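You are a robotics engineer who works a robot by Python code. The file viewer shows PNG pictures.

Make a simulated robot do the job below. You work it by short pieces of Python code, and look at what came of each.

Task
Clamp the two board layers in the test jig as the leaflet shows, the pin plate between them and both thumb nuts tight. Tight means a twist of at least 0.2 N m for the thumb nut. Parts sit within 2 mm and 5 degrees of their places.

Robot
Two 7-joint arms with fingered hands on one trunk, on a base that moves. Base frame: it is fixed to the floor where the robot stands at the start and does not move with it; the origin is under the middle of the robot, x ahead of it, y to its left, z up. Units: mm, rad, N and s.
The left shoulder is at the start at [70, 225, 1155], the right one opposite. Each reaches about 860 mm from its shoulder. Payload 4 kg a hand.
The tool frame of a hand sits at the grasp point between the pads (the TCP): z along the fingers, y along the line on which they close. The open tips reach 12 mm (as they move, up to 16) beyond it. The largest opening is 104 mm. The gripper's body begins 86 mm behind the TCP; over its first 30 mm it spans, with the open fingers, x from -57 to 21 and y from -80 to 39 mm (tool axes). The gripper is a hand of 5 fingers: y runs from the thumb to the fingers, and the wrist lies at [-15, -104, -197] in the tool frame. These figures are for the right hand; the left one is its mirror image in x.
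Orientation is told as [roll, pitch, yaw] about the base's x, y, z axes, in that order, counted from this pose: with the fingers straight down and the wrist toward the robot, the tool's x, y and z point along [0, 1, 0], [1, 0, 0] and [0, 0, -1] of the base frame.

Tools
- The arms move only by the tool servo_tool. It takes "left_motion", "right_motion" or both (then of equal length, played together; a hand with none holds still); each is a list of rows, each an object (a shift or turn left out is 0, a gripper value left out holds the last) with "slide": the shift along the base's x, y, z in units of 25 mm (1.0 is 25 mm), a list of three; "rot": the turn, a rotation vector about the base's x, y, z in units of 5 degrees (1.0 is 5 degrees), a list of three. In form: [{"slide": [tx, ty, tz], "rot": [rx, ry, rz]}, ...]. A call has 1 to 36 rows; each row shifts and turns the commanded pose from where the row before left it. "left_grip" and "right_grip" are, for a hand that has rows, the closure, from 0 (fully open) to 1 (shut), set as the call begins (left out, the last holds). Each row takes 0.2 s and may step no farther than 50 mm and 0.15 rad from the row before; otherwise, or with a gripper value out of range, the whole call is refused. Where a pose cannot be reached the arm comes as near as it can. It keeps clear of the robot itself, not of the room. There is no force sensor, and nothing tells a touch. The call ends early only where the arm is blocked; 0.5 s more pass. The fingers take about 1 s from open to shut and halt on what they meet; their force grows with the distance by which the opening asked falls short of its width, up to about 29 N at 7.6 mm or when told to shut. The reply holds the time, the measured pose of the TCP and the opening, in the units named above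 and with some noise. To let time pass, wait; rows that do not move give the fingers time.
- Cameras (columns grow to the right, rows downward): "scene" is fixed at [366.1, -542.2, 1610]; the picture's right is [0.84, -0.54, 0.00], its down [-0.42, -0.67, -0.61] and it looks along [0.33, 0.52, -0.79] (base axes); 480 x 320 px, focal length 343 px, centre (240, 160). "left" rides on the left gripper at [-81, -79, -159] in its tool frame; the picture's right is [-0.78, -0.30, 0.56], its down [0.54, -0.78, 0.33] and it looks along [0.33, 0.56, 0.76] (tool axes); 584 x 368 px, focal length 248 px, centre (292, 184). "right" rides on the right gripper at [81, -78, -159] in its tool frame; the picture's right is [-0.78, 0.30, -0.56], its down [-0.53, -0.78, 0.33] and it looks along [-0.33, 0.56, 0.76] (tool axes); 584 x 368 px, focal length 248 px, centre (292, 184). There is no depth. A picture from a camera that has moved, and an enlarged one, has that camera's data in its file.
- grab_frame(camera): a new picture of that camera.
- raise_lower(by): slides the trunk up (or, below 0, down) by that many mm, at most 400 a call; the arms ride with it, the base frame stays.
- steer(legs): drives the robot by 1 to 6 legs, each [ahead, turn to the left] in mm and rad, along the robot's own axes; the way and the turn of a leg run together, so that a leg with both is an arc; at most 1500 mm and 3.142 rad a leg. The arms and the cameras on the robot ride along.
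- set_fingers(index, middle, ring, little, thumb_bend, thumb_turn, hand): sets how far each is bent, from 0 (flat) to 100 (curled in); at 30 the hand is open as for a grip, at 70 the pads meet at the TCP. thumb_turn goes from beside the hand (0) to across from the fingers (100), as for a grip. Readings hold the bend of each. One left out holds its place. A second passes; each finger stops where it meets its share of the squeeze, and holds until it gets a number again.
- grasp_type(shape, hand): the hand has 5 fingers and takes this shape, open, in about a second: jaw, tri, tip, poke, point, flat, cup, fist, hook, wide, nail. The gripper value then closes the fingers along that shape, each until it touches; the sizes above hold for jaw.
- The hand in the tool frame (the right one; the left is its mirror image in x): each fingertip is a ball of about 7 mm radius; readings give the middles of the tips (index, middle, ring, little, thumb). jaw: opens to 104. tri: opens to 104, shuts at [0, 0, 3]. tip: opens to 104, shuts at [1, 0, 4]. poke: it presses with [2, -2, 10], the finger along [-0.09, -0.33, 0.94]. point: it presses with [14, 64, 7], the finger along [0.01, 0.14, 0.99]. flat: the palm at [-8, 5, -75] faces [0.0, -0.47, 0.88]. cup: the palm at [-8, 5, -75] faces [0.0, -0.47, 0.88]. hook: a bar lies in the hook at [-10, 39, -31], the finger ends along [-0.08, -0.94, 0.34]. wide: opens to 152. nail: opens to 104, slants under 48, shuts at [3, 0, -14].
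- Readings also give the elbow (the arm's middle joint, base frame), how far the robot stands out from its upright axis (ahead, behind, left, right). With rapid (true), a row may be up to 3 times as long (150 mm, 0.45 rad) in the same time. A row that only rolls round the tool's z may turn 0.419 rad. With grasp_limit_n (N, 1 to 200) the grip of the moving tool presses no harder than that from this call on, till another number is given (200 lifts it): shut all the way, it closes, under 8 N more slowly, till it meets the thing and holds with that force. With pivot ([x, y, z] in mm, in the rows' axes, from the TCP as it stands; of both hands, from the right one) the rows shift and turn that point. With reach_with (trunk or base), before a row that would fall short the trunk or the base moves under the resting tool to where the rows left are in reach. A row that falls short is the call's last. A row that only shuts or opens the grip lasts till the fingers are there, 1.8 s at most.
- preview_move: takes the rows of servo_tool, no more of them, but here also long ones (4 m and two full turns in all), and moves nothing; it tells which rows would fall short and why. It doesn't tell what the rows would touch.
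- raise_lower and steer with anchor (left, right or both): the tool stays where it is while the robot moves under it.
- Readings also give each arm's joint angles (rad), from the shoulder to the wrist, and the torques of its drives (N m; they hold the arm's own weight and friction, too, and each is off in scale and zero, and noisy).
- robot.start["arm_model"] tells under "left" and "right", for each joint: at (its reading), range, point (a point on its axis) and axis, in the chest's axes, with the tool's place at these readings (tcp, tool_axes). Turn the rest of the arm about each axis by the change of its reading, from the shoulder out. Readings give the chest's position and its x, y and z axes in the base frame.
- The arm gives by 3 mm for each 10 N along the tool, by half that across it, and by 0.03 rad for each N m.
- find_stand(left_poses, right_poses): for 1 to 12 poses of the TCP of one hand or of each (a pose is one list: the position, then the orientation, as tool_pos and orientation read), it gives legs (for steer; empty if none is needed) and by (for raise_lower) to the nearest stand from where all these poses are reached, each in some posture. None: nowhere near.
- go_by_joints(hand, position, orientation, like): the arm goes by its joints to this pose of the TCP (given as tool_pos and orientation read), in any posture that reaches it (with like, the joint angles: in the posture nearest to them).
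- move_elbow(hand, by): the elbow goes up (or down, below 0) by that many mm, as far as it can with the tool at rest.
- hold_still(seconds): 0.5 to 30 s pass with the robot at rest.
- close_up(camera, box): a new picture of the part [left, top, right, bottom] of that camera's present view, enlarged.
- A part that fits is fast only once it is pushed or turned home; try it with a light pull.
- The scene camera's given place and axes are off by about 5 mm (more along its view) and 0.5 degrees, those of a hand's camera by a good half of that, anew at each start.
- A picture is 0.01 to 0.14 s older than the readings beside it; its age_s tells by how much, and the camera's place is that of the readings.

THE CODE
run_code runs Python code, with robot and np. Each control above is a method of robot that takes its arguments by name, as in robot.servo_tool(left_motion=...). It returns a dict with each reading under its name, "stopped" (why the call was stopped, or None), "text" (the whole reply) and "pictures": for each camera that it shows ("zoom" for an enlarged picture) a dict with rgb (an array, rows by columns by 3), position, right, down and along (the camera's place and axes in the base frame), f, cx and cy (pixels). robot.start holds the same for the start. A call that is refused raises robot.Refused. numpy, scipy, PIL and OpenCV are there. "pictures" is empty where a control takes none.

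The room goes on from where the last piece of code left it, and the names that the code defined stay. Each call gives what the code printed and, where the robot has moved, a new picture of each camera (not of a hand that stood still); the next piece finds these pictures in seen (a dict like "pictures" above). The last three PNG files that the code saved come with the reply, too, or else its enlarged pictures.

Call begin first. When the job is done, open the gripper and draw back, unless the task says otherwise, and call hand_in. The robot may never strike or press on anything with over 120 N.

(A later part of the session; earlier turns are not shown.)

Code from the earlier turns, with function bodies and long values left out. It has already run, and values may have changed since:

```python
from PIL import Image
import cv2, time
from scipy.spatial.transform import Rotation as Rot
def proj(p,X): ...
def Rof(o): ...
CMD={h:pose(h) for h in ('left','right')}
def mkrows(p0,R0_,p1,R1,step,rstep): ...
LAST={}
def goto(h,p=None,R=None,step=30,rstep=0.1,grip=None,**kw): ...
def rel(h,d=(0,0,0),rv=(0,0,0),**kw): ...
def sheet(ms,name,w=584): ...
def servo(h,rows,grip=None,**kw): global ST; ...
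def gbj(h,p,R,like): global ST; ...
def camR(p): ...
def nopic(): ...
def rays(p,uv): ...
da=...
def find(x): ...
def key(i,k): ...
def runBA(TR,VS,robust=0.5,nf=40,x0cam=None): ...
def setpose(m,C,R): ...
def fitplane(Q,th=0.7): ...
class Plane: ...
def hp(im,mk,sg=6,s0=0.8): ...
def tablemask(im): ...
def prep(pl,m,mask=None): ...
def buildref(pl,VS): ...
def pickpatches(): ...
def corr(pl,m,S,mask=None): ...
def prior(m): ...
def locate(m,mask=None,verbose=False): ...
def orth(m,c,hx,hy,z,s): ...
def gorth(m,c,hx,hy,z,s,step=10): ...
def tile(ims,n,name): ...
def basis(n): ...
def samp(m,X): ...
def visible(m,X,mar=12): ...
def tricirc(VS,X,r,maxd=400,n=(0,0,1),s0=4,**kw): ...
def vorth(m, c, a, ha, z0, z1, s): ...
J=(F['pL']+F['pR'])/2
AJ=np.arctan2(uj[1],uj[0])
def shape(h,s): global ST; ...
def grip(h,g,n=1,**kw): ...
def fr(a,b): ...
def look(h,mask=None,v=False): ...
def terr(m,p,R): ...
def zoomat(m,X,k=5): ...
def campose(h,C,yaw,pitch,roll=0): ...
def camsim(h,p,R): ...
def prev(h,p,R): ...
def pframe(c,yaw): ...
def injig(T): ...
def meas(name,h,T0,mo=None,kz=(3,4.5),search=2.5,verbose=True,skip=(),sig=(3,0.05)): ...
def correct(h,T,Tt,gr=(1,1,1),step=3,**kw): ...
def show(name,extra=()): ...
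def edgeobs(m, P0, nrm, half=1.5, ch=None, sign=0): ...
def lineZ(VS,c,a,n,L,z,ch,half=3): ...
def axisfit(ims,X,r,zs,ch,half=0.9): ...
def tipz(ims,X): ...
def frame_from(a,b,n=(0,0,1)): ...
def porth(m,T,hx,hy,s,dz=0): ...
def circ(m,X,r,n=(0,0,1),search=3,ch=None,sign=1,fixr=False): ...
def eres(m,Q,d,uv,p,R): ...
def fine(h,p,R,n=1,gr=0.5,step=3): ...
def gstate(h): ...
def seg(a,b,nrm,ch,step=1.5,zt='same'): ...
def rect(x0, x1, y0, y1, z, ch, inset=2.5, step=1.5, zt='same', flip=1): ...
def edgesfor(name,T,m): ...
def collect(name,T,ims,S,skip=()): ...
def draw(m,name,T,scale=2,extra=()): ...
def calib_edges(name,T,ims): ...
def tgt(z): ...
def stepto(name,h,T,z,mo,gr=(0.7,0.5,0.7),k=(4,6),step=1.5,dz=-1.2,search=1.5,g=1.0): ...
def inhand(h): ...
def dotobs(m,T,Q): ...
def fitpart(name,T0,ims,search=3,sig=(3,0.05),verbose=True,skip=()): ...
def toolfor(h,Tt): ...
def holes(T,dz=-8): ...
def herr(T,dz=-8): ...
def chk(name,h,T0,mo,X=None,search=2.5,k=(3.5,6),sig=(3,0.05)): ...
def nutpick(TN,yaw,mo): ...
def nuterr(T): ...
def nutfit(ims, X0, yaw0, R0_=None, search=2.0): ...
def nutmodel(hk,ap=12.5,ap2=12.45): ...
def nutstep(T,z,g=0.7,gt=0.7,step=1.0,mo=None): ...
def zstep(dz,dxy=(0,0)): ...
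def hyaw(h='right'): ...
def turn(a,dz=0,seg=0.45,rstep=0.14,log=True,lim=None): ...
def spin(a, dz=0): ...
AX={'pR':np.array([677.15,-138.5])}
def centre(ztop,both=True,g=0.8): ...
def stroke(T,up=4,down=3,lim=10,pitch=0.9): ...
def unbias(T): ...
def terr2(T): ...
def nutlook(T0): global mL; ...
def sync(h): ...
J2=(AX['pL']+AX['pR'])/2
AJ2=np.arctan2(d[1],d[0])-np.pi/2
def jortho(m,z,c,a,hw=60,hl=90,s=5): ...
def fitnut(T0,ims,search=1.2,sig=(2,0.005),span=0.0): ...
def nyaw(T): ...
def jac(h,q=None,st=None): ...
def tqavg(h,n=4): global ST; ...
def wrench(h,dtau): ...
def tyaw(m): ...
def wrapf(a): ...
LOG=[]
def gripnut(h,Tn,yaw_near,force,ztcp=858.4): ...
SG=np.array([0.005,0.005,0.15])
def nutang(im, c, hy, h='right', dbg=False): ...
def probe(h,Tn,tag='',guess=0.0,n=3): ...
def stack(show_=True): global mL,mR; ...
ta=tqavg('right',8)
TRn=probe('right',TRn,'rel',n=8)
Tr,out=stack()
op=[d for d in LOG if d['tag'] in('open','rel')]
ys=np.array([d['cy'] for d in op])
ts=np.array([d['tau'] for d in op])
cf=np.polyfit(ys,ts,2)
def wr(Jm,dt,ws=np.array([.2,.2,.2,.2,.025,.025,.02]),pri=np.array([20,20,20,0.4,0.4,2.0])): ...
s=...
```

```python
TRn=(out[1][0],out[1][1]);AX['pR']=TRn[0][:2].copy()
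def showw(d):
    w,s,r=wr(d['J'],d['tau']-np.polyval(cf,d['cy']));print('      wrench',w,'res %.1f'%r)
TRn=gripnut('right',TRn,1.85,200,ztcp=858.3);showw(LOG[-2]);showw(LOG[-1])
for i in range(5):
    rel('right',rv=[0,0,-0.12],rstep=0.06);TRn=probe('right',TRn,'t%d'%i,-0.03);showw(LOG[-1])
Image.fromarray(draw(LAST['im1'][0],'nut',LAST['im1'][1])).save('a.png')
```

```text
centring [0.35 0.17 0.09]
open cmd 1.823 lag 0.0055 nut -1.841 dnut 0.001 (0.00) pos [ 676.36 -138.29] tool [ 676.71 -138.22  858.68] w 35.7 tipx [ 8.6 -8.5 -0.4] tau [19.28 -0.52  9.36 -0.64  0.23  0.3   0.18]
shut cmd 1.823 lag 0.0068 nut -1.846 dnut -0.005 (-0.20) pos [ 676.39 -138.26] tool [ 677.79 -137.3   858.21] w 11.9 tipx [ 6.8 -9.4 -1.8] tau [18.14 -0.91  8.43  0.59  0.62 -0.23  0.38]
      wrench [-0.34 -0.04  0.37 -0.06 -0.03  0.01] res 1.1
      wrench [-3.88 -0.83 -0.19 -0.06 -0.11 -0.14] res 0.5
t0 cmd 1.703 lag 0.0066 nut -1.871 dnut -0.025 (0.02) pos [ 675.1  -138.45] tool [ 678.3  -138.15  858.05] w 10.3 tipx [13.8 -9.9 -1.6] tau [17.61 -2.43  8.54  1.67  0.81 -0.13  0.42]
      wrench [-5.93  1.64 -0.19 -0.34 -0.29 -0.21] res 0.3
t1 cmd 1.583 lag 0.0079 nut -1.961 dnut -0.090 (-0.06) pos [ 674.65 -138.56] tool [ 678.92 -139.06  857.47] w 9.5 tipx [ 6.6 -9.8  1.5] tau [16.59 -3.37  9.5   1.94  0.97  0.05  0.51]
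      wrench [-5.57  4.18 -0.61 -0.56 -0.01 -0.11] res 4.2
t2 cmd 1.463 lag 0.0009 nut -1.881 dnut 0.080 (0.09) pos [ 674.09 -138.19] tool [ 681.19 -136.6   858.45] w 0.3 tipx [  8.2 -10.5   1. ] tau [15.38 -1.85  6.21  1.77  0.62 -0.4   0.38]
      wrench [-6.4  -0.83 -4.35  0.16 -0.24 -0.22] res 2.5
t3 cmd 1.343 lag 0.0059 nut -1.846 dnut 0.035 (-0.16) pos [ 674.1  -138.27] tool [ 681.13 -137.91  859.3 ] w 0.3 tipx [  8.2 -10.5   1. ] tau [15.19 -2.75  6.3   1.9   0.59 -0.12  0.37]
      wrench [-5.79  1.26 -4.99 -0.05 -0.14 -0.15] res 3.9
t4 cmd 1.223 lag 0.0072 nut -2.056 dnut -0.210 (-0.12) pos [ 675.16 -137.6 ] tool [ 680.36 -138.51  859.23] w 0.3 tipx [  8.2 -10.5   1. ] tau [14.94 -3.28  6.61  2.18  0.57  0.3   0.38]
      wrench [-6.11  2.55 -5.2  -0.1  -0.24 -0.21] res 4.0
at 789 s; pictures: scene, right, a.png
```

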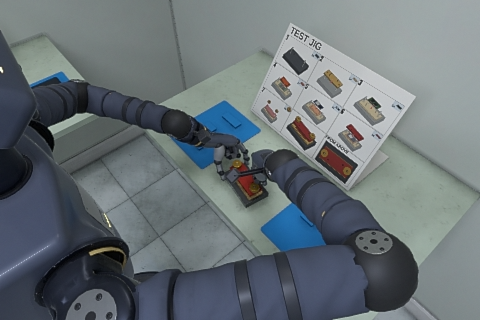

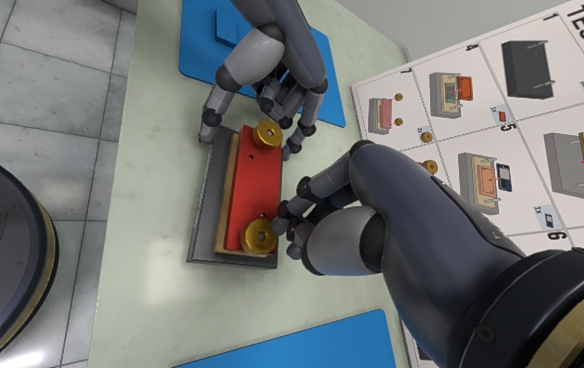

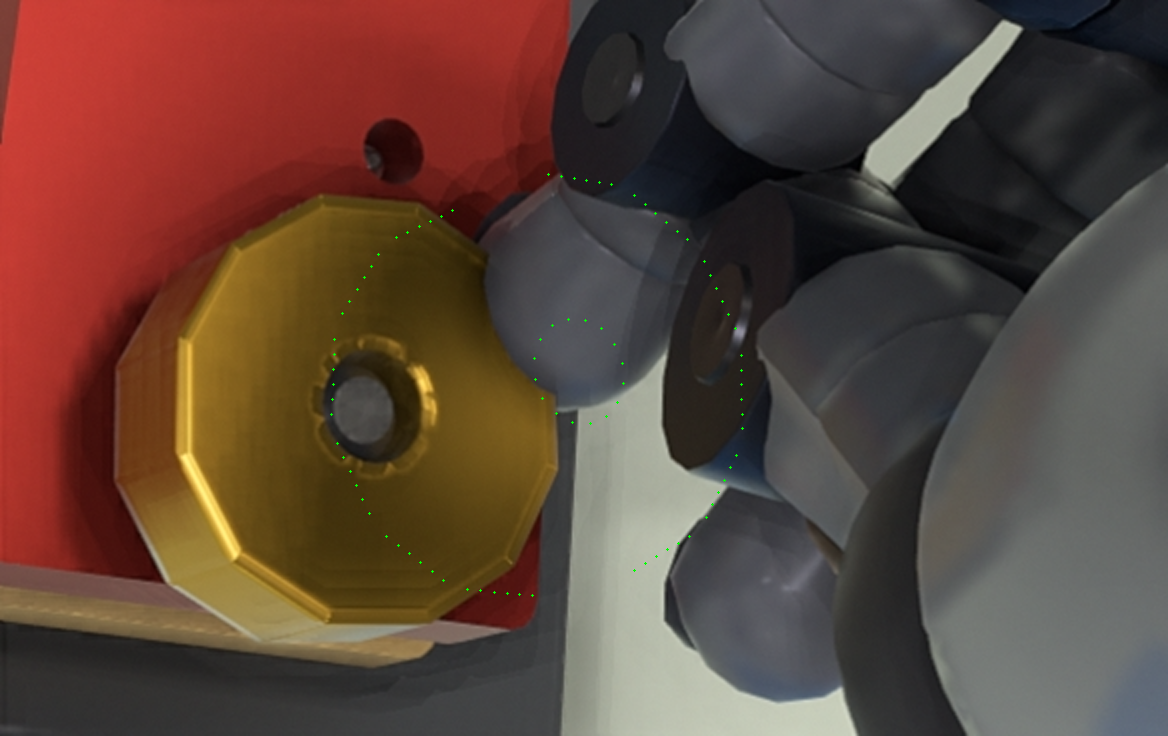

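```python
R_=CMD['right'][1]
rel('right',-9*R_[:,0]*np.array([1,1,0]),step=3)
rel('right',[0,0,30],step=8)
grip('right',0.6,grasp_limit_n=20)
mL=look('left');mR=look('right');print(mL['T'][0],mR['T'][0]);gstate('left')
Image.fromarray(jortho(mR,858.4,J2,AJ2)).save('a.png');Image.fromarray(jortho(mL,858.4,J2,AJ2)).save('b.png')
```

```text
[663.3  -41.57 816.79] [ 684.44 -141.04  887.98]
w 69.8 idx [ 0.6 38.1  4. ] mid [  9.2  -3.4 -58.1] th [  0.1 -44.7   3.5] [45.0, 100.0, 100.0, 100.0, 42.0, 100.0] tq [10.6, 3.67, 9.9, 4.65, -1.19, 0.74, 0.4]
at 792 s; pictures: scene, right, a.png, b.png
```

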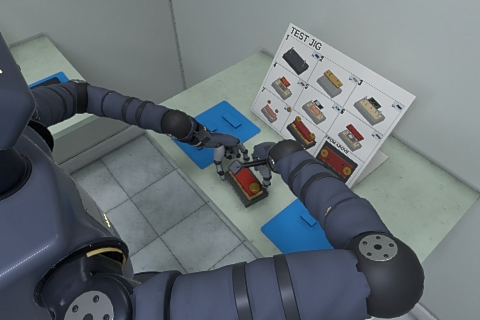

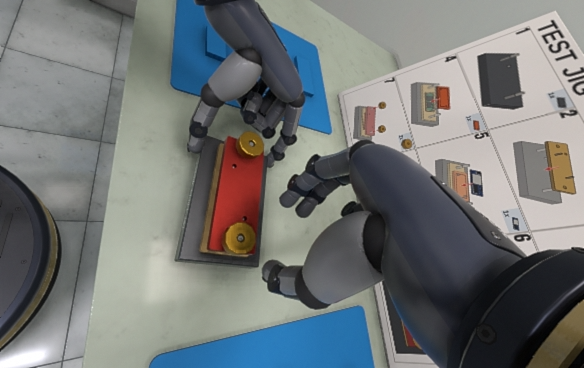

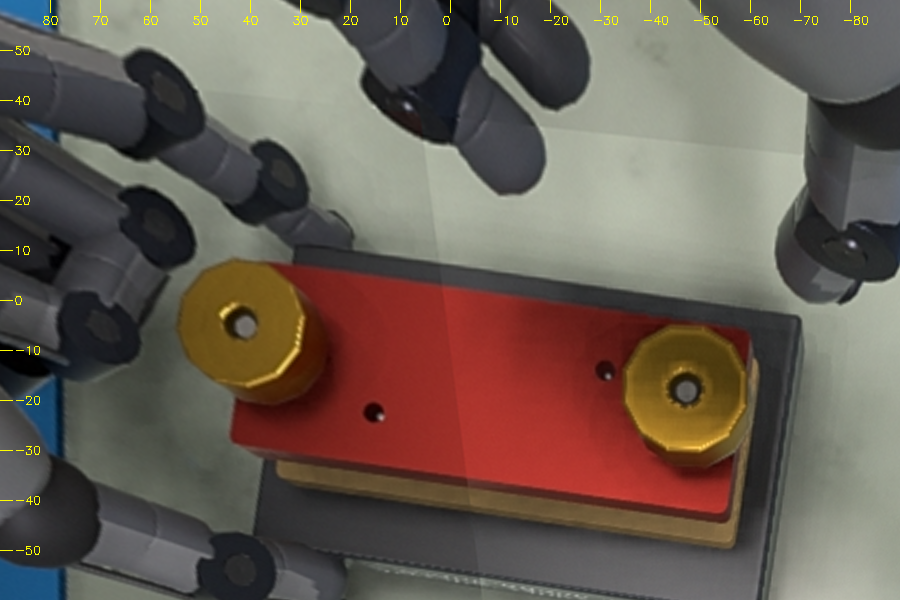

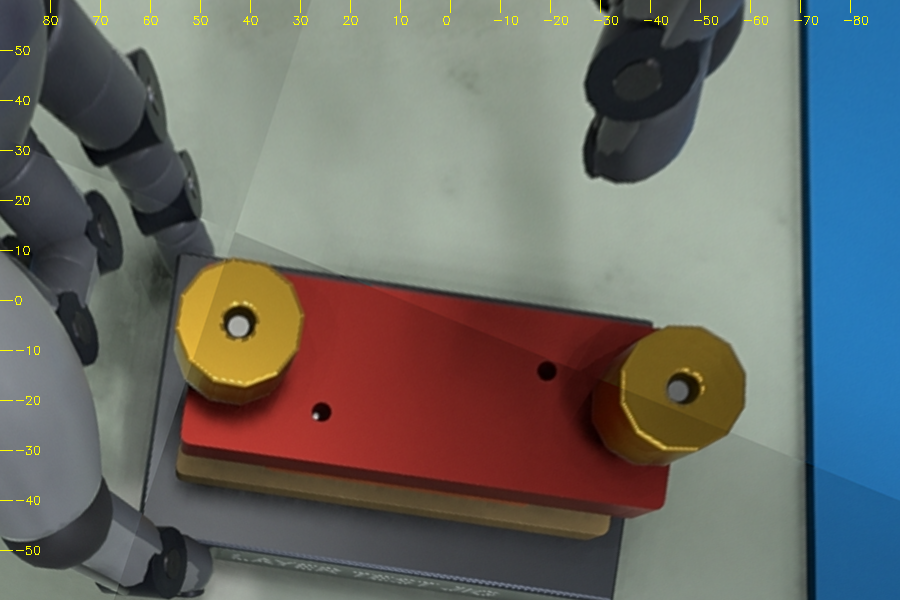

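```python
grip('left',0.1)
def jp(u,v,z,c=J2,a=AJ2): return np.array([c[0]+u*np.cos(a)-v*np.sin(a),c[1]+u*np.sin(a)+v*np.cos(a),z])
mL=look('left');mR=look('right')
TL=(jp(-4,42,858.6),Rot.from_euler('z',0.111-0.15).as_matrix());TRn=(jp(-17.5,-47,858.3),Rot.from_euler('z',-1.9-0.15).as_matrix())
TL=fitnut(TL,[zoomat(mR,TL[0],6),zoomat(mL,TL[0],6)],sig=(2,SG),search=2,span=0.087);TRn=fitnut(TRn,[zoomat(mR,TRn[0],6),zoomat(mL,TRn[0],6)],sig=(2,SG),search=2,span=0.17)
AX['pL']=TL[0][:2].copy();AX['pR']=TRn[0][:2].copy()
def jigyaw(): d=AX['pL']-AX['pR'];return np.arctan2(d[1],d[0])-np.pi/2
Tr,out=stack();print('jig yaw',jigyaw(),'L rel',nyaw(out[0])-jigyaw(),'(was %.3f)'%(0.111-0.1305),'R rel',nyaw(out[1])-jigyaw(),'(was %.3f)'%(-1.842-0.1305))
def wr2(Jm,dt,yaw,my=0.07):
    ws=np.array([.5,.5,.5,.35,.04,.04,.025]);ey=np.array([np.cos(yaw),np.sin(yaw),0]);ex=np.array([-np.sin(yaw),np.cos(yaw),0])
    P=np.zeros((6,6));P[:3,:3]=np.eye(3)/20;P[3,3:]=ex/0.25;P[4,3:]=ey/my;P[5,5]=1/3.
    A=np.vstack([Jm/ws[:,None],P]);w=np.linalg.lstsq(A,np.r_[dt/ws,np.zeros(6)],rcond=None)[0]
    return np.array([w[:3]@ex,w[:3]@ey,w[2],w[3:]@ex,w[3:]@ey,w[5]]),np.sqrt(np.diag(np.linalg.inv(A.T@A)))[5]
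for d in LOG:
    w,s=wr2(d['J'],d['tau']-np.polyval(cf,d['cy']),d['cy'])
    print(d['tag'],'%.2f'%d['cy'],'nut %.2f'%d['ny'],'w %.1f'%d['w'],w)
print(s)
```

```text
red [660.04 -97.78 844.13] rpy [ 3.99  1.23 -6.34] z at L/R 844.31 843.95 circ [(0, 2), (0, 3), (1, 2), (1, 3)] res [ 0.02  0.01  0.02 -0.02  0.01  0.01  0.    0.02] edges 0 med 0.00 dots []
L [660.82 -52.45 858.69] yaw -0.030 circ [(0, 0), (1, 0)] res [ 0.14 -0.1  -0.03 -0.08] edges 143 med 0.05 dots []
R [ 659.85 -142.47  858.21] yaw -1.991 circ [(0, 0), (1, 0)] res [ 0.23  0.05  0.09 -0.18] edges 141 med 0.05 dots []
jig yaw -0.011233088083699494 L rel -0.018487985181888635 (was -0.020) R rel -1.9801270080022915 (was -1.973)
open 2.24 nut 0.67 w 35.6 [-0.06  0.02 -0.25 -0.02  0.   -0.  ]
shut 2.24 nut 0.67 w 14.0 [-0.64  1.29  0.45  0.12  0.01  0.  ]
t0 2.12 nut 0.61 w 14.5 [-0.87  0.91  0.38  0.15  0.01 -0.01]
t1 2.00 nut 0.44 w 13.0 [-1.06 -0.48  2.51  0.08 -0.01 -0.  ]
t2 1.88 nut 0.28 w 13.0 [-0.61 -0.2   0.77  0.08 -0.   -0.03]
t3 1.76 nut 0.20 w 12.9 [-0.2  -0.73  2.69  0.07 -0.01 -0.04]
t4 1.64 nut -0.05 w 13.4 [ 0.5  -1.36 -3.07 -0.2  -0.01 -0.03]
t5 1.52 nut -0.04 w 13.5 [-0.69  0.4  -2.09 -0.05  0.    0.02]
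t6 1.40 nut -0.07 w 14.2 [-0.23 -0.21 -0.57  0.01  0.01 -0.03]
t7 1.28 nut -0.23 w 14.7 [ 1.67  0.58 -3.29  0.03 -0.01 -0.13]
t8 1.16 nut -0.31 w 14.7 [ 0.54  0.68 -2.13 -0.03  0.01 -0.1 ]
t9 1.04 nut -0.48 w 13.8 [ 0.14  0.94 -1.59  0.02 -0.   -0.08]
held 1.04 nut -0.44 w 14.3 [ 0.01  0.82 -1.31 -0.06  0.   -0.11]
rel 1.04 nut -0.46 w 33.4 [-0.06  0.17 -0.18  0.01  0.    0.01]
open 2.16 nut -0.47 w 33.4 [ 0.08 -0.15  0.22  0.    0.    0.  ]
shut 2.16 nut -0.49 w 14.1 [-1.98 -0.1   2.47  0.12  0.01  0.06]
t0 2.04 nut -0.48 w 14.2 [-2.29 -1.06  3.25  0.07  0.    0.04]
t1 1.92 nut -0.51 w 13.3 [-1.73  0.15  4.    0.26  0.01 -0.02]
t2 1.80 nut -0.72 w 13.2 [-1.45 -2.15  4.23  0.08 -0.01 -0.05]
t3 1.68 nut -0.79 w 13.2 [-1.83 -0.29  2.14  0.04 -0.01 -0.06]
t4 1.56 nut -0.89 w 13.2 [-2.45 -2.31  2.14 -0.11 -0.   -0.08]
t5 1.44 nut -1.01 w 13.2 [-2.9   0.34  1.74 -0.02  0.   -0.08]
t6 1.32 nut -1.14 w 12.8 [-0.95  0.17  1.9   0.09  0.   -0.13]
t7 1.20 nut -1.25 w 12.8 [-2.23 -0.62  2.85 -0.04  0.01 -0.1 ]
t8 1.08 nut -1.32 w 12.6 [-1.99  0.41  3.24  0.04  0.01 -0.11]
t9 0.96 nut -1.50 w 13.3 [-2.6  -1.16  5.24 -0.03  0.02 -0.12]
rel 0.96 nut -1.48 w 34.7 [ 0.03 -0.18  0.18 -0.01 -0.   -0.01]
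open 2.18 nut -1.48 w 34.7 [-0.    0.1   0.08  0.02 -0.    0.  ]
shut 2.18 nut -1.48 w 18.3 [-0.08 -0.31  0.57  0.05  0.   -0.02]
t0 2.06 nut -1.49 w 16.9 [-1.57 -0.2   1.36  0.11 -0.   -0.03]
t1 1.94 nut -1.49 w 16.8 [-3.1  -1.15  4.35  0.13 -0.   -0.01]
t2 1.82 nut -1.52 w 16.5 [-1.48 -2.65  3.54  0.02 -0.   -0.09]
t3 1.70 nut -1.60 w 16.0 [-0.94 -3.28  4.06 -0.06 -0.02 -0.15]
t4 1.58 nut -1.73 w 15.2 [ 0.12 -3.1   1.1  -0.15 -0.01 -0.18]
t5 1.46 nut -1.87 w 15.3 [ 1.42  3.23  0.26  0.37 -0.03 -0.13]
rel 1.46 nut -1.85 w 35.7 [ 0.01  0.04 -0.05 -0.   -0.   -0.  ]
open 1.82 nut -1.84 w 35.7 [ 0.29 -0.04  0.3   0.05 -0.    0.02]
shut 1.82 nut -1.85 w 11.9 [ 3.57  0.17 -0.36  0.06 -0.   -0.1 ]
t0 1.70 nut -1.87 w 10.3 [ 4.64  2.2  -0.74  0.26 -0.02 -0.09]
t1 1.58 nut -1.96 w 9.5 [ 5.62  3.16 -0.88  0.31 -0.01 -0.13]
t2 1.46 nut -1.88 w 0.3 [ 5.33 -0.68 -4.61 -0.05 -0.01 -0.09]
t3 1.34 nut -1.85 w 0.3 [ 5.36  0.12 -5.17  0.03 -0.01 -0.07]
t4 1.22 nut -2.06 w 0.3 [ 5.63  0.57 -5.48  0.04 -0.02 -0.07]
0.054996161195375454
at 794 s; pictures: scene, left, a.png, b.png
```

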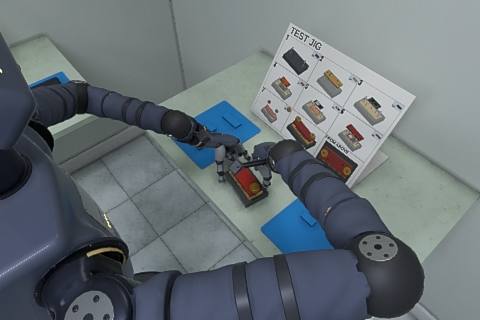

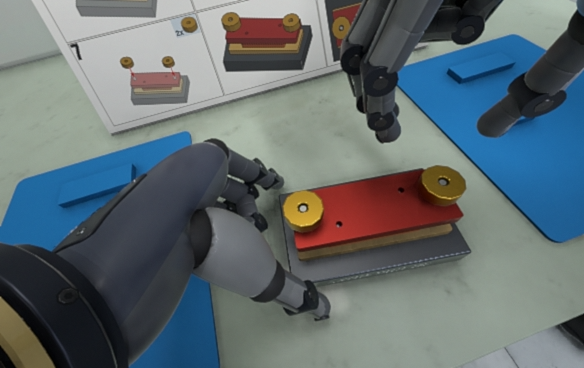

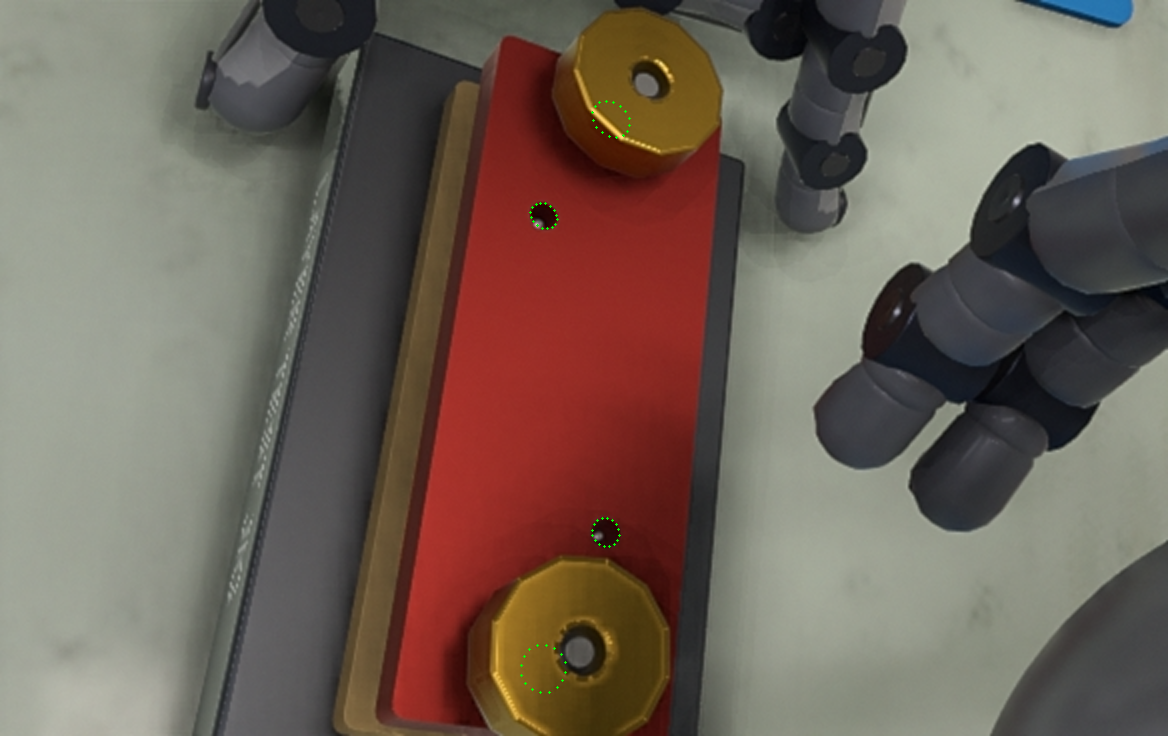

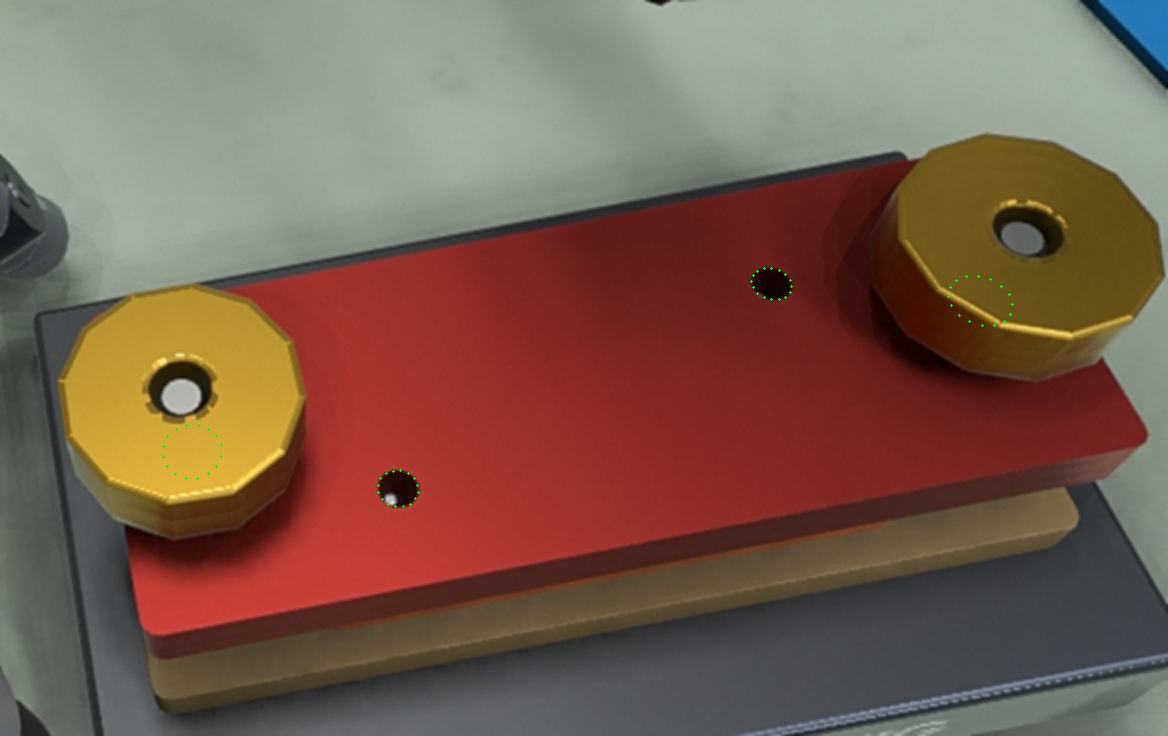

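```python
idx=[i for i,d in enumerate(LOG) if 'im' in d]
sel=LOG[-16:-8]
def tile(ds,n=4):
    ims=[]
    for d in ds:
        im=np.asarray(d['im']['rgb']).astype(np.uint8)[0:368,110:474].copy();cv2.putText(im,'%s %.2f w%.0f'%(d['tag'],d['cy'],d['w']),(5,20),0,0.6,(255,255,0),2)
        # tool-frame reference: the TCP
        uv=proj(d['im'],d['tool']);cv2.drawMarker(im,(int(uv[0]-110),int(uv[1])),(255,0,255),cv2.MARKER_CROSS,12,2);ims.append(im)
    while len(ims)%n: ims.append(0*ims[0])
    return np.vstack([np.hstack(ims[i:i+n]) for i in range(0,len(ims),n)])
Image.fromarray(tile(LOG[-16:-8])).save('a.png');Image.fromarray(tile(LOG[-7:-3])).save('b.png')
```

```text
at 794 s; pictures: a.png, b.png
```

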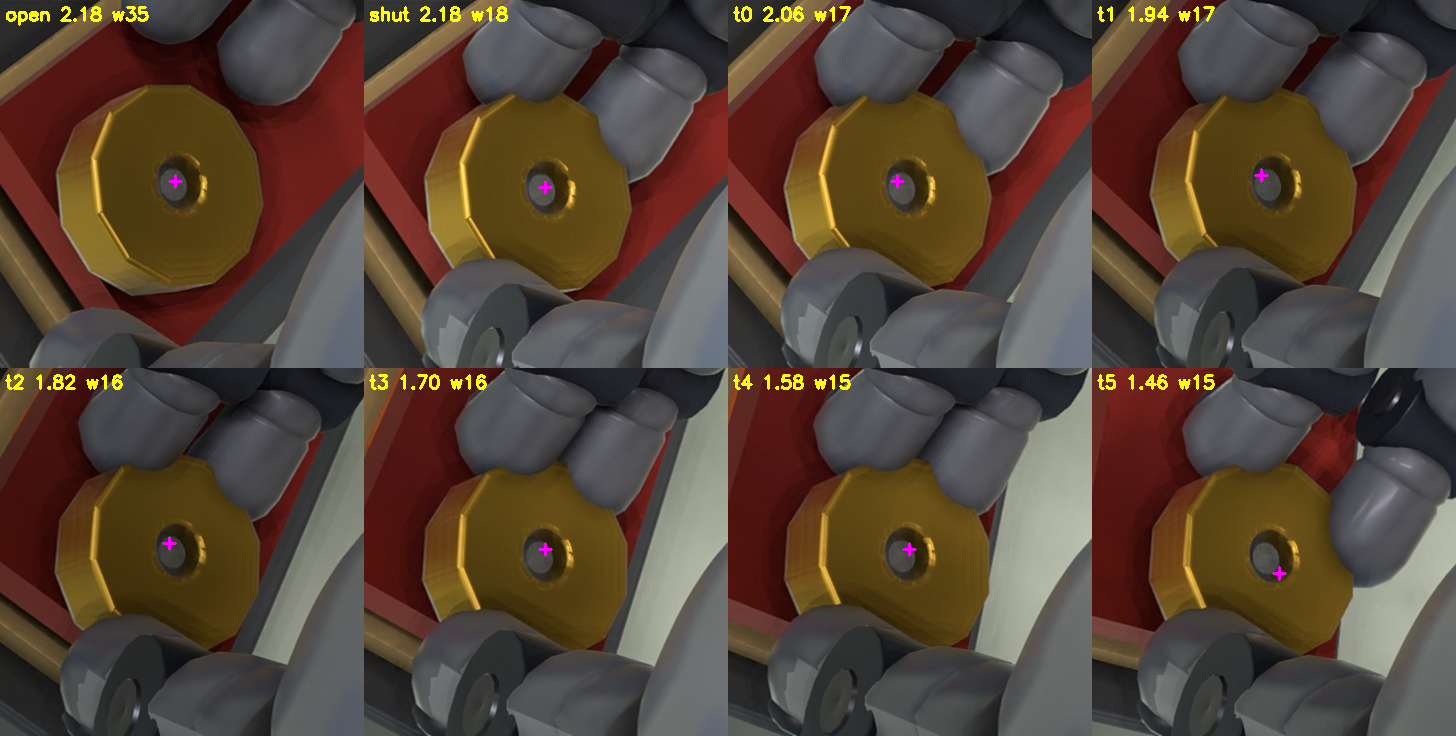

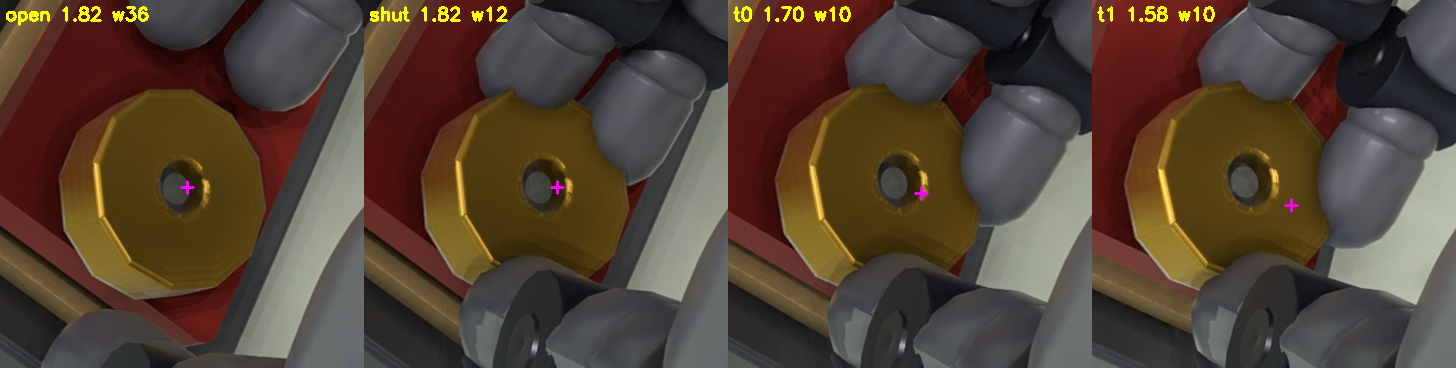

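```python
TL,TRn=out;AX['pL']=TL[0][:2].copy();AX['pR']=TRn[0][:2].copy()
def jframe():
    c=(AX['pL']+AX['pR'])/2;a=jigyaw();return c,a,np.array([np.cos(a),np.sin(a),0]),np.array([-np.sin(a),np.cos(a),0])
def steadypose(h):
    c,a,u,v=jframe();s=1 if h=='left' else -1
    return np.r_[c,816.8]+s*52*v,Rof([-s*0.52,0,a])
sync('left');sync('right')
rel('left',-90*CMD['left'][1][:,2],step=12)
rel('right',[0,-25,30],step=15)
P,R=steadypose('right');pre=P-85*R[:,2]
r=robot.preview_move(right_motion=mkrows(*CMD['right'],pre+[0,-20,20],R,40,0.14)+mkrows(pre+[0,-20,20],R,P,R,40,0.14));print(r['text'][:300])
assert 'every row is in reach' in r['text']
goto('right',pre+[0,-20,20],R,step=20,rstep=0.1)
shape('right','tip');grip('right',0.1,grasp_limit_n=200);gstate('right')
goto('right',pre,R,step=12)
m=look('right');print(m['T'][0],pre,m['loc']);sync('right');nopic()
```

```text
every row is in reach
right fingertips at the last pose, as now bent (base frame): [[689.0, -140.0, 818.0], [688.0, -155.0, 809.0], [653.0, -199.0, 853.0], [652.0, -212.0, 853.0], [632.0, -148.0, 815.0]]
w 94.8 idx [-0.1 48.9  4.7] mid [ -9.2  -3.7 -46.4] th [ -0.3 -54.9   2.9] [35.0, 93.0, 95.0, 96.0, 34.0, 98.0] tq [12.91, -0.61, 7.8, 0.07, -0.52, 0.18, 0.14]
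[ 660.29 -191.53  892.2 ] [ 659.32 -191.69  890.56] (73, 67, 0.09)
at 803 s; pictures: scene, right, left, z.png
```

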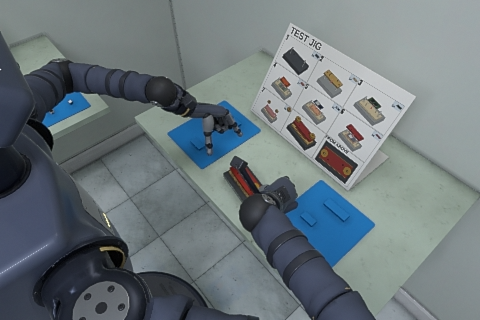

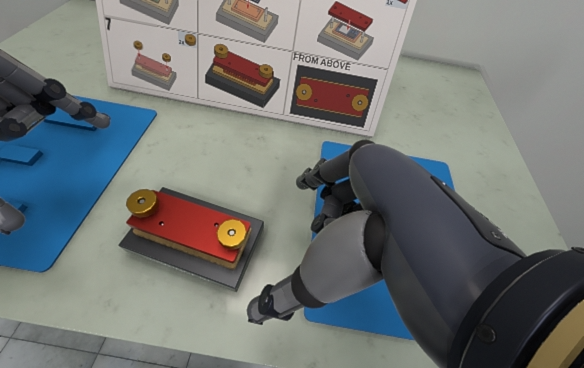

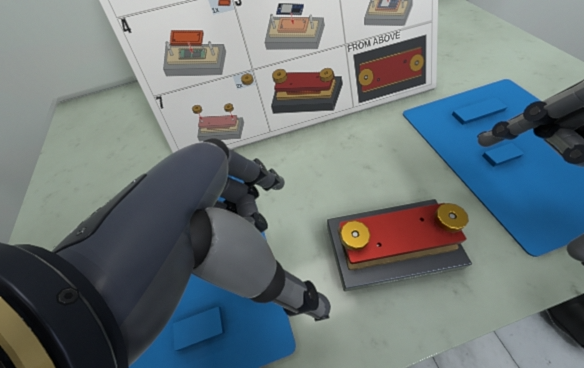

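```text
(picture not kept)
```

```python
goto('right',P-25*R[:,2],R,step=10)
fine('right',P-12*R[:,2],R,step=4)
m=fine('right',P,R,step=3)
grip('right',1.0,grasp_limit_n=20);servo('right',[{'slide':[0,0,0]}]*3);gstate('right')
Pn=np.r_[J,816.8]-52*np.array([-np.sin(AJ),np.cos(AJ),0]);da=AJ-jigyaw()
rel('right',Pn-P,[0,0,da],step=2.0,rstep=0.02)
def refit(guessL=None,guessR=None,search=1.2,span=0.087):
    global TL,TRn,mL,mR
    mL=look('left');mR=look('right')
    a=guessL or TL;b=guessR or TRn
    TL=fitnut(a,[zoomat(mR,a[0],6),zoomat(mL,a[0],6)],sig=(2,SG),search=search,span=span);q1=LAST['q']
    TRn=fitnut(b,[zoomat(mR,b[0],6),zoomat(mL,b[0],6)],sig=(2,SG),search=search,span=span);q2=LAST['q']
    AX['pL']=TL[0][:2].copy();AX['pR']=TRn[0][:2].copy()
    print('L',TL[0],'rel %.3f'%(nyaw(TL)-jigyaw()),q1);print('R',TRn[0],'rel %.3f'%(nyaw(TRn)-jigyaw()),q2);print('jig',jframe()[:2])
mL=look('left');Image.fromarray(jortho(mL,858.4,J,AJ)).save('a.png')
```

```text
fine (70, 39, 0.16) remaining [-0.52  0.68 -0.5 ] [ 0.41 -1.94 -6.07]
fine (65, 33, 0.14) remaining [-0.24 -0.63  0.02] [-6.47  1.97  2.27]
w 78.9 idx [ 0.1 42.4  5.6] mid [ -8.7  -3.2 -55.9] th [ -0.4 -41.5   3. ] [40.0, 99.0, 100.0, 100.0, 44.0, 100.0] tq [16.64, 2.1, 8.94, 0.13, -0.88, -0.22, 0.21]
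Traceback (most recent call last):
  File "code138", line 5, in <module>
    Pn=np.r_[J,816.8]-52*np.array([-np.sin(AJ),np.cos(AJ),0]);da=AJ-jigyaw()
       ~~~~~~~~~~~~~~^~~~~~~~~~~~~~~~~~~~~~~~~~~~~~~~~~~~~~~~
ValueError: operands could not be broadcast together with shapes (4,) (3,)
at 809 s; pictures: scene, right, 2803_zoom.png, 2804_zoom.png, 2805_zoom.png
```

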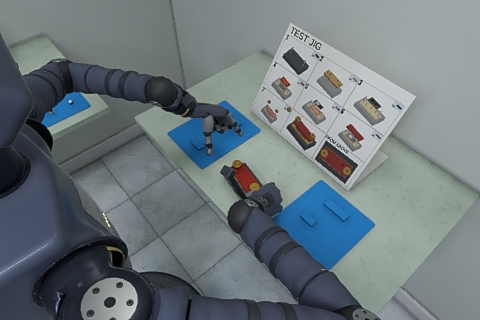

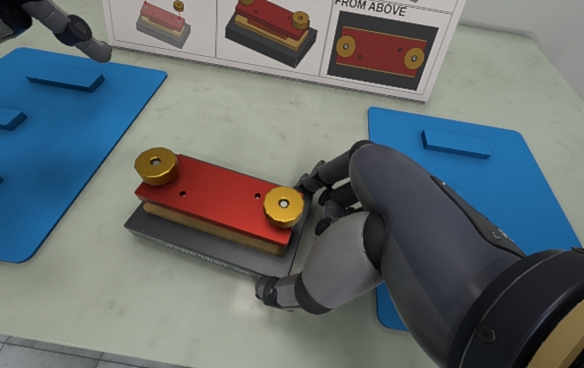

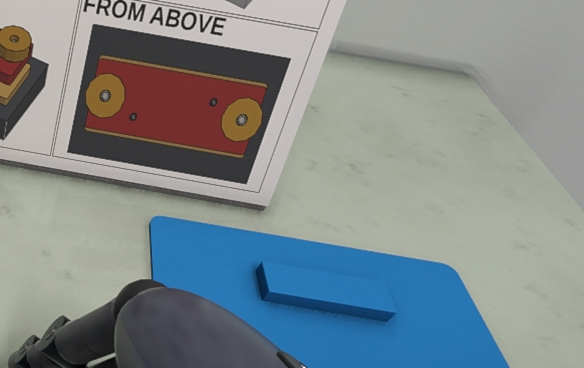

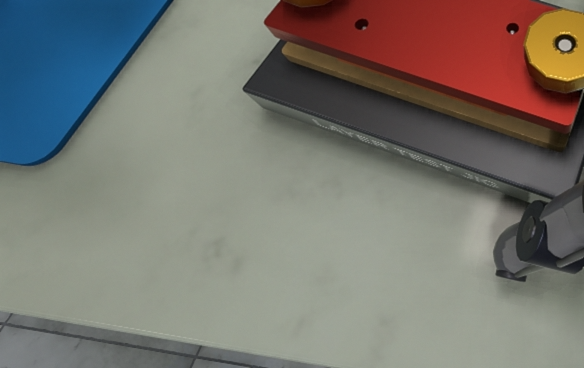

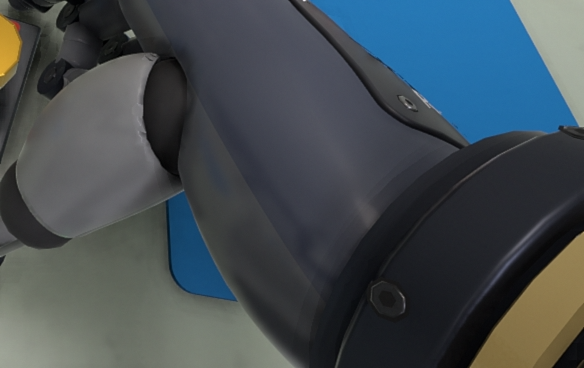

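```python
Pn=np.r_[J[:2],816.8]-52*np.array([-np.sin(AJ),np.cos(AJ),0]);da=AJ-jigyaw();print(Pn-P,da)
rel('right',Pn-P,[0,0,da],step=2.0,rstep=0.02);gstate('right')
def refit(guessL=None,guessR=None,search=1.2,span=0.087):
    global TL,TRn,mL,mR
    mL=look('left');mR=look('right')
    a=guessL or TL;b=guessR or TRn
    TL=fitnut(a,[zoomat(mR,a[0],6),zoomat(mL,a[0],6)],sig=(2,SG),search=search,span=span);q1=LAST['q']
    TRn=fitnut(b,[zoomat(mR,b[0],6),zoomat(mL,b[0],6)],sig=(2,SG),search=search,span=span);q2=LAST['q']
    AX['pL']=TL[0][:2].copy();AX['pR']=TRn[0][:2].copy()
    print('L',TL[0],'rel %.3f'%(nyaw(TL)-jigyaw()),q1);print('R',TRn[0],'rel %.3f'%(nyaw(TRn)-jigyaw()),q2);print('jig',jframe()[:2])
mR=look('right');Image.fromarray(jortho(mR,858.4,J,AJ)).save('a.png')
```

```text
[18.44  4.14  0.  ] 0.15952641840536202
w 78.5 idx [ 1.1 40.8  6.1] mid [ -9.3  -1.8 -59.4] th [ -0.2 -42.1   2.9] [41.0, 100.0, 100.0, 100.0, 45.0, 100.0] tq [17.59, 0.91, 10.67, -1.52, -1.03, -0.22, 0.21]
at 811 s; pictures: scene, right, a.png
```

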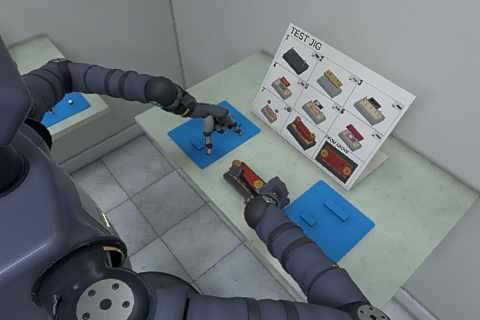

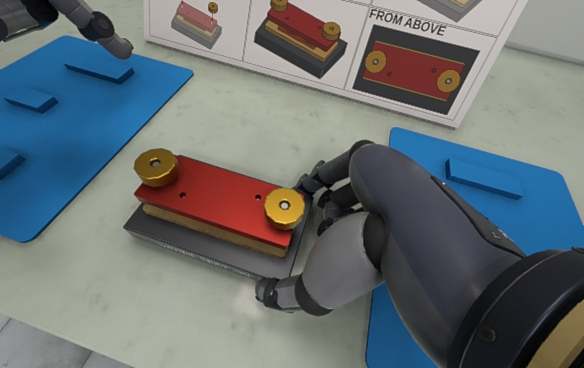

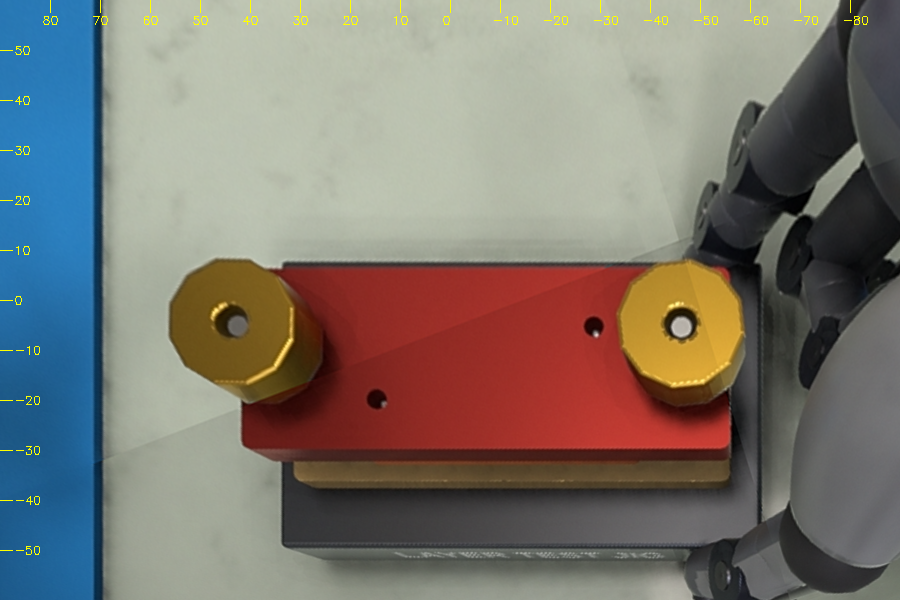

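```python
grip('right',0.12)
refit((jp(-3.8,43.5,858.65,J,AJ),Rot.from_euler('z',AJ-0.018).as_matrix()),(jp(-4.2,-46.3,858.2,J,AJ),Rot.from_euler('z',AJ-1.98).as_matrix()),search=2)
P,R=steadypose('right');sync('right');fine('right',P,R,step=3)
grip('right',1.0,grasp_limit_n=24);servo('right',[{'slide':[0,0,0]}]*3);gstate('right')
refit()
TILT=1.02
def wrenchpose(h,psi,ztip=854.2,tilt=None):
    s=1 if h=='left' else -1;R=Rof([-s*(tilt or TILT),0,psi]);c=AX['pL' if h=='left' else 'pR']
    return np.r_[c,ztip]-3.8*R[:,2],R
sync('left')
for psi in (0.7,0.4,0.1,-0.2,-0.5):
    Pw,Rw=wrenchpose('left',psi);t=prev('left',Pw,Rw);print(psi,t[:330].replace('\n',' | '))
nopic()
```

```text
L [660.11 -50.79 858.38] rel -0.023 circ [(0, 0)] res [-0.17 -0.22] edges 139 med 0.04 dots []
R [ 673.17 -140.04  858.24] rel -1.977 circ [(0, 0), (1, 0)] res [ 0.04 -0.15  0.1  -0.13] edges 140 med 0.04 dots []
jig (array([666.64, -95.42]), np.float64(0.14536023294899647))
fine (55, 41, 0.15) remaining [-0.51  0.17 -0.51] [-2.69  3.58  0.65]
w 77.8 idx [ 0. 42.  6.] mid [ -9.   -2.9 -58.4] th [  0.5 -40.9   3.7] [40.0, 100.0, 100.0, 100.0, 46.0, 100.0] tq [17.01, 1.21, 9.37, -0.22, -0.76, -0.08, 0.18]
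L [660.24 -50.51 858.03] rel -0.015 circ [(0, 0)] res [-0.12 -0.13] edges 137 med 0.07 dots []
R [ 673.18 -140.03  858.29] rel -1.975 circ [(0, 0), (1, 0)] res [ 0.04 -0.14  0.08 -0.13] edges 141 med 0.04 dots []
jig (array([666.71, -95.27]), np.float64(0.1436361907889303))
0.7 every row is in reach | left fingertips at the last pose, as now bent (base frame): [[700.0, -16.0, 854.0], [625.0, -15.0, 873.0], [613.0, -5.0, 864.0], [606.0, 3.0, 858.0], [617.0, -85.0, 854.0]]
0.4 every row is in reach | left fingertips at the last pose, as now bent (base frame): [[708.0, -30.0, 854.0], [637.0, -6.0, 873.0], [629.0, 7.0, 864.0], [624.0, 16.0, 858.0], [609.0, -70.0, 854.0]]
0.1 every row is in reach | left fingertips at the last pose, as now bent (base frame): [[711.0, -45.0, 854.0], [651.0, -2.0, 873.0], [646.0, 13.0, 864.0], [644.0, 24.0, 858.0], [605.0, -55.0, 854.0]]
-0.2 every row is in reach | left fingertips at the last pose, as now bent (base frame): [[711.0, -61.0, 854.0], [666.0, -1.0, 873.0], [666.0, 14.0, 864.0], [667.0, 25.0, 858.0], [606.0, -38.0, 854.0]]
-0.5 every row is in reach | left fingertips at the last pose, as now bent (base frame): [[705.0, -75.0, 854.0], [680.0, -5.0, 873.0], [684.0, 9.0, 864.0], [689.0, 19.0, 857.0], [612.0, -23.0, 854.0]]
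at 816 s; pictures: scene, z.png
```

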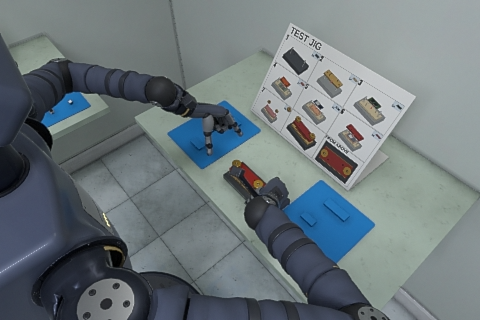

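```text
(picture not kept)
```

```python
TL=(np.r_[660.1,-50.8,858.65],TL[1]);AX['pL']=TL[0][:2].copy()
grip('left',0.55,grasp_limit_n=200);gstate('left')
Pw,Rw=wrenchpose('left',0.65)
goto('left',Pw-50*Rw[:,2]+[0,0,15],Rw,step=15,rstep=0.08)
refit();sync('left')
Pw,Rw=wrenchpose('left',0.65)
goto('left',Pw-22*Rw[:,2]+[0,0,2],Rw,step=8)
m=look('left');print(m['T'][0],Pw-22*Rw[:,2]+[0,0,2],m['loc']);mR=look('right')
Image.fromarray(draw(zoomat(m,TL[0],3),'nut',TL)).save('a.png');Image.fromarray(draw(zoomat(mR,TL[0],3),'nut',TL)).save('b.png')
```

```text
w 45.8 idx [-0.1 30.   4.3] mid [  8.5  -4.6 -46.4] th [  0.  -30.7   3.6] [52.0, 93.0, 95.0, 96.0, 51.0, 100.0] tq [8.98, 4.18, 8.13, 3.68, -0.57, 0.81, 0.01]
L [660.09 -50.89 858.54] rel -0.018 circ [(0, 0), (1, 0)] res [-0.12 -0.21  0.04 -0.13] edges 139 med 0.05 dots []
R [ 673.16 -140.04  858.36] rel -1.978 circ [(0, 0), (1, 0)] res [ 0.03 -0.15  0.23 -0.13] edges 143 med 0.03 dots []
jig (array([666.62, -95.46]), np.float64(0.1456013832700298))
[647.17 -33.05 868.62] [646.78 -33.38 869.7 ] (48, 113, 0.08)
at 821 s; pictures: scene, left, a.png, b.png
```

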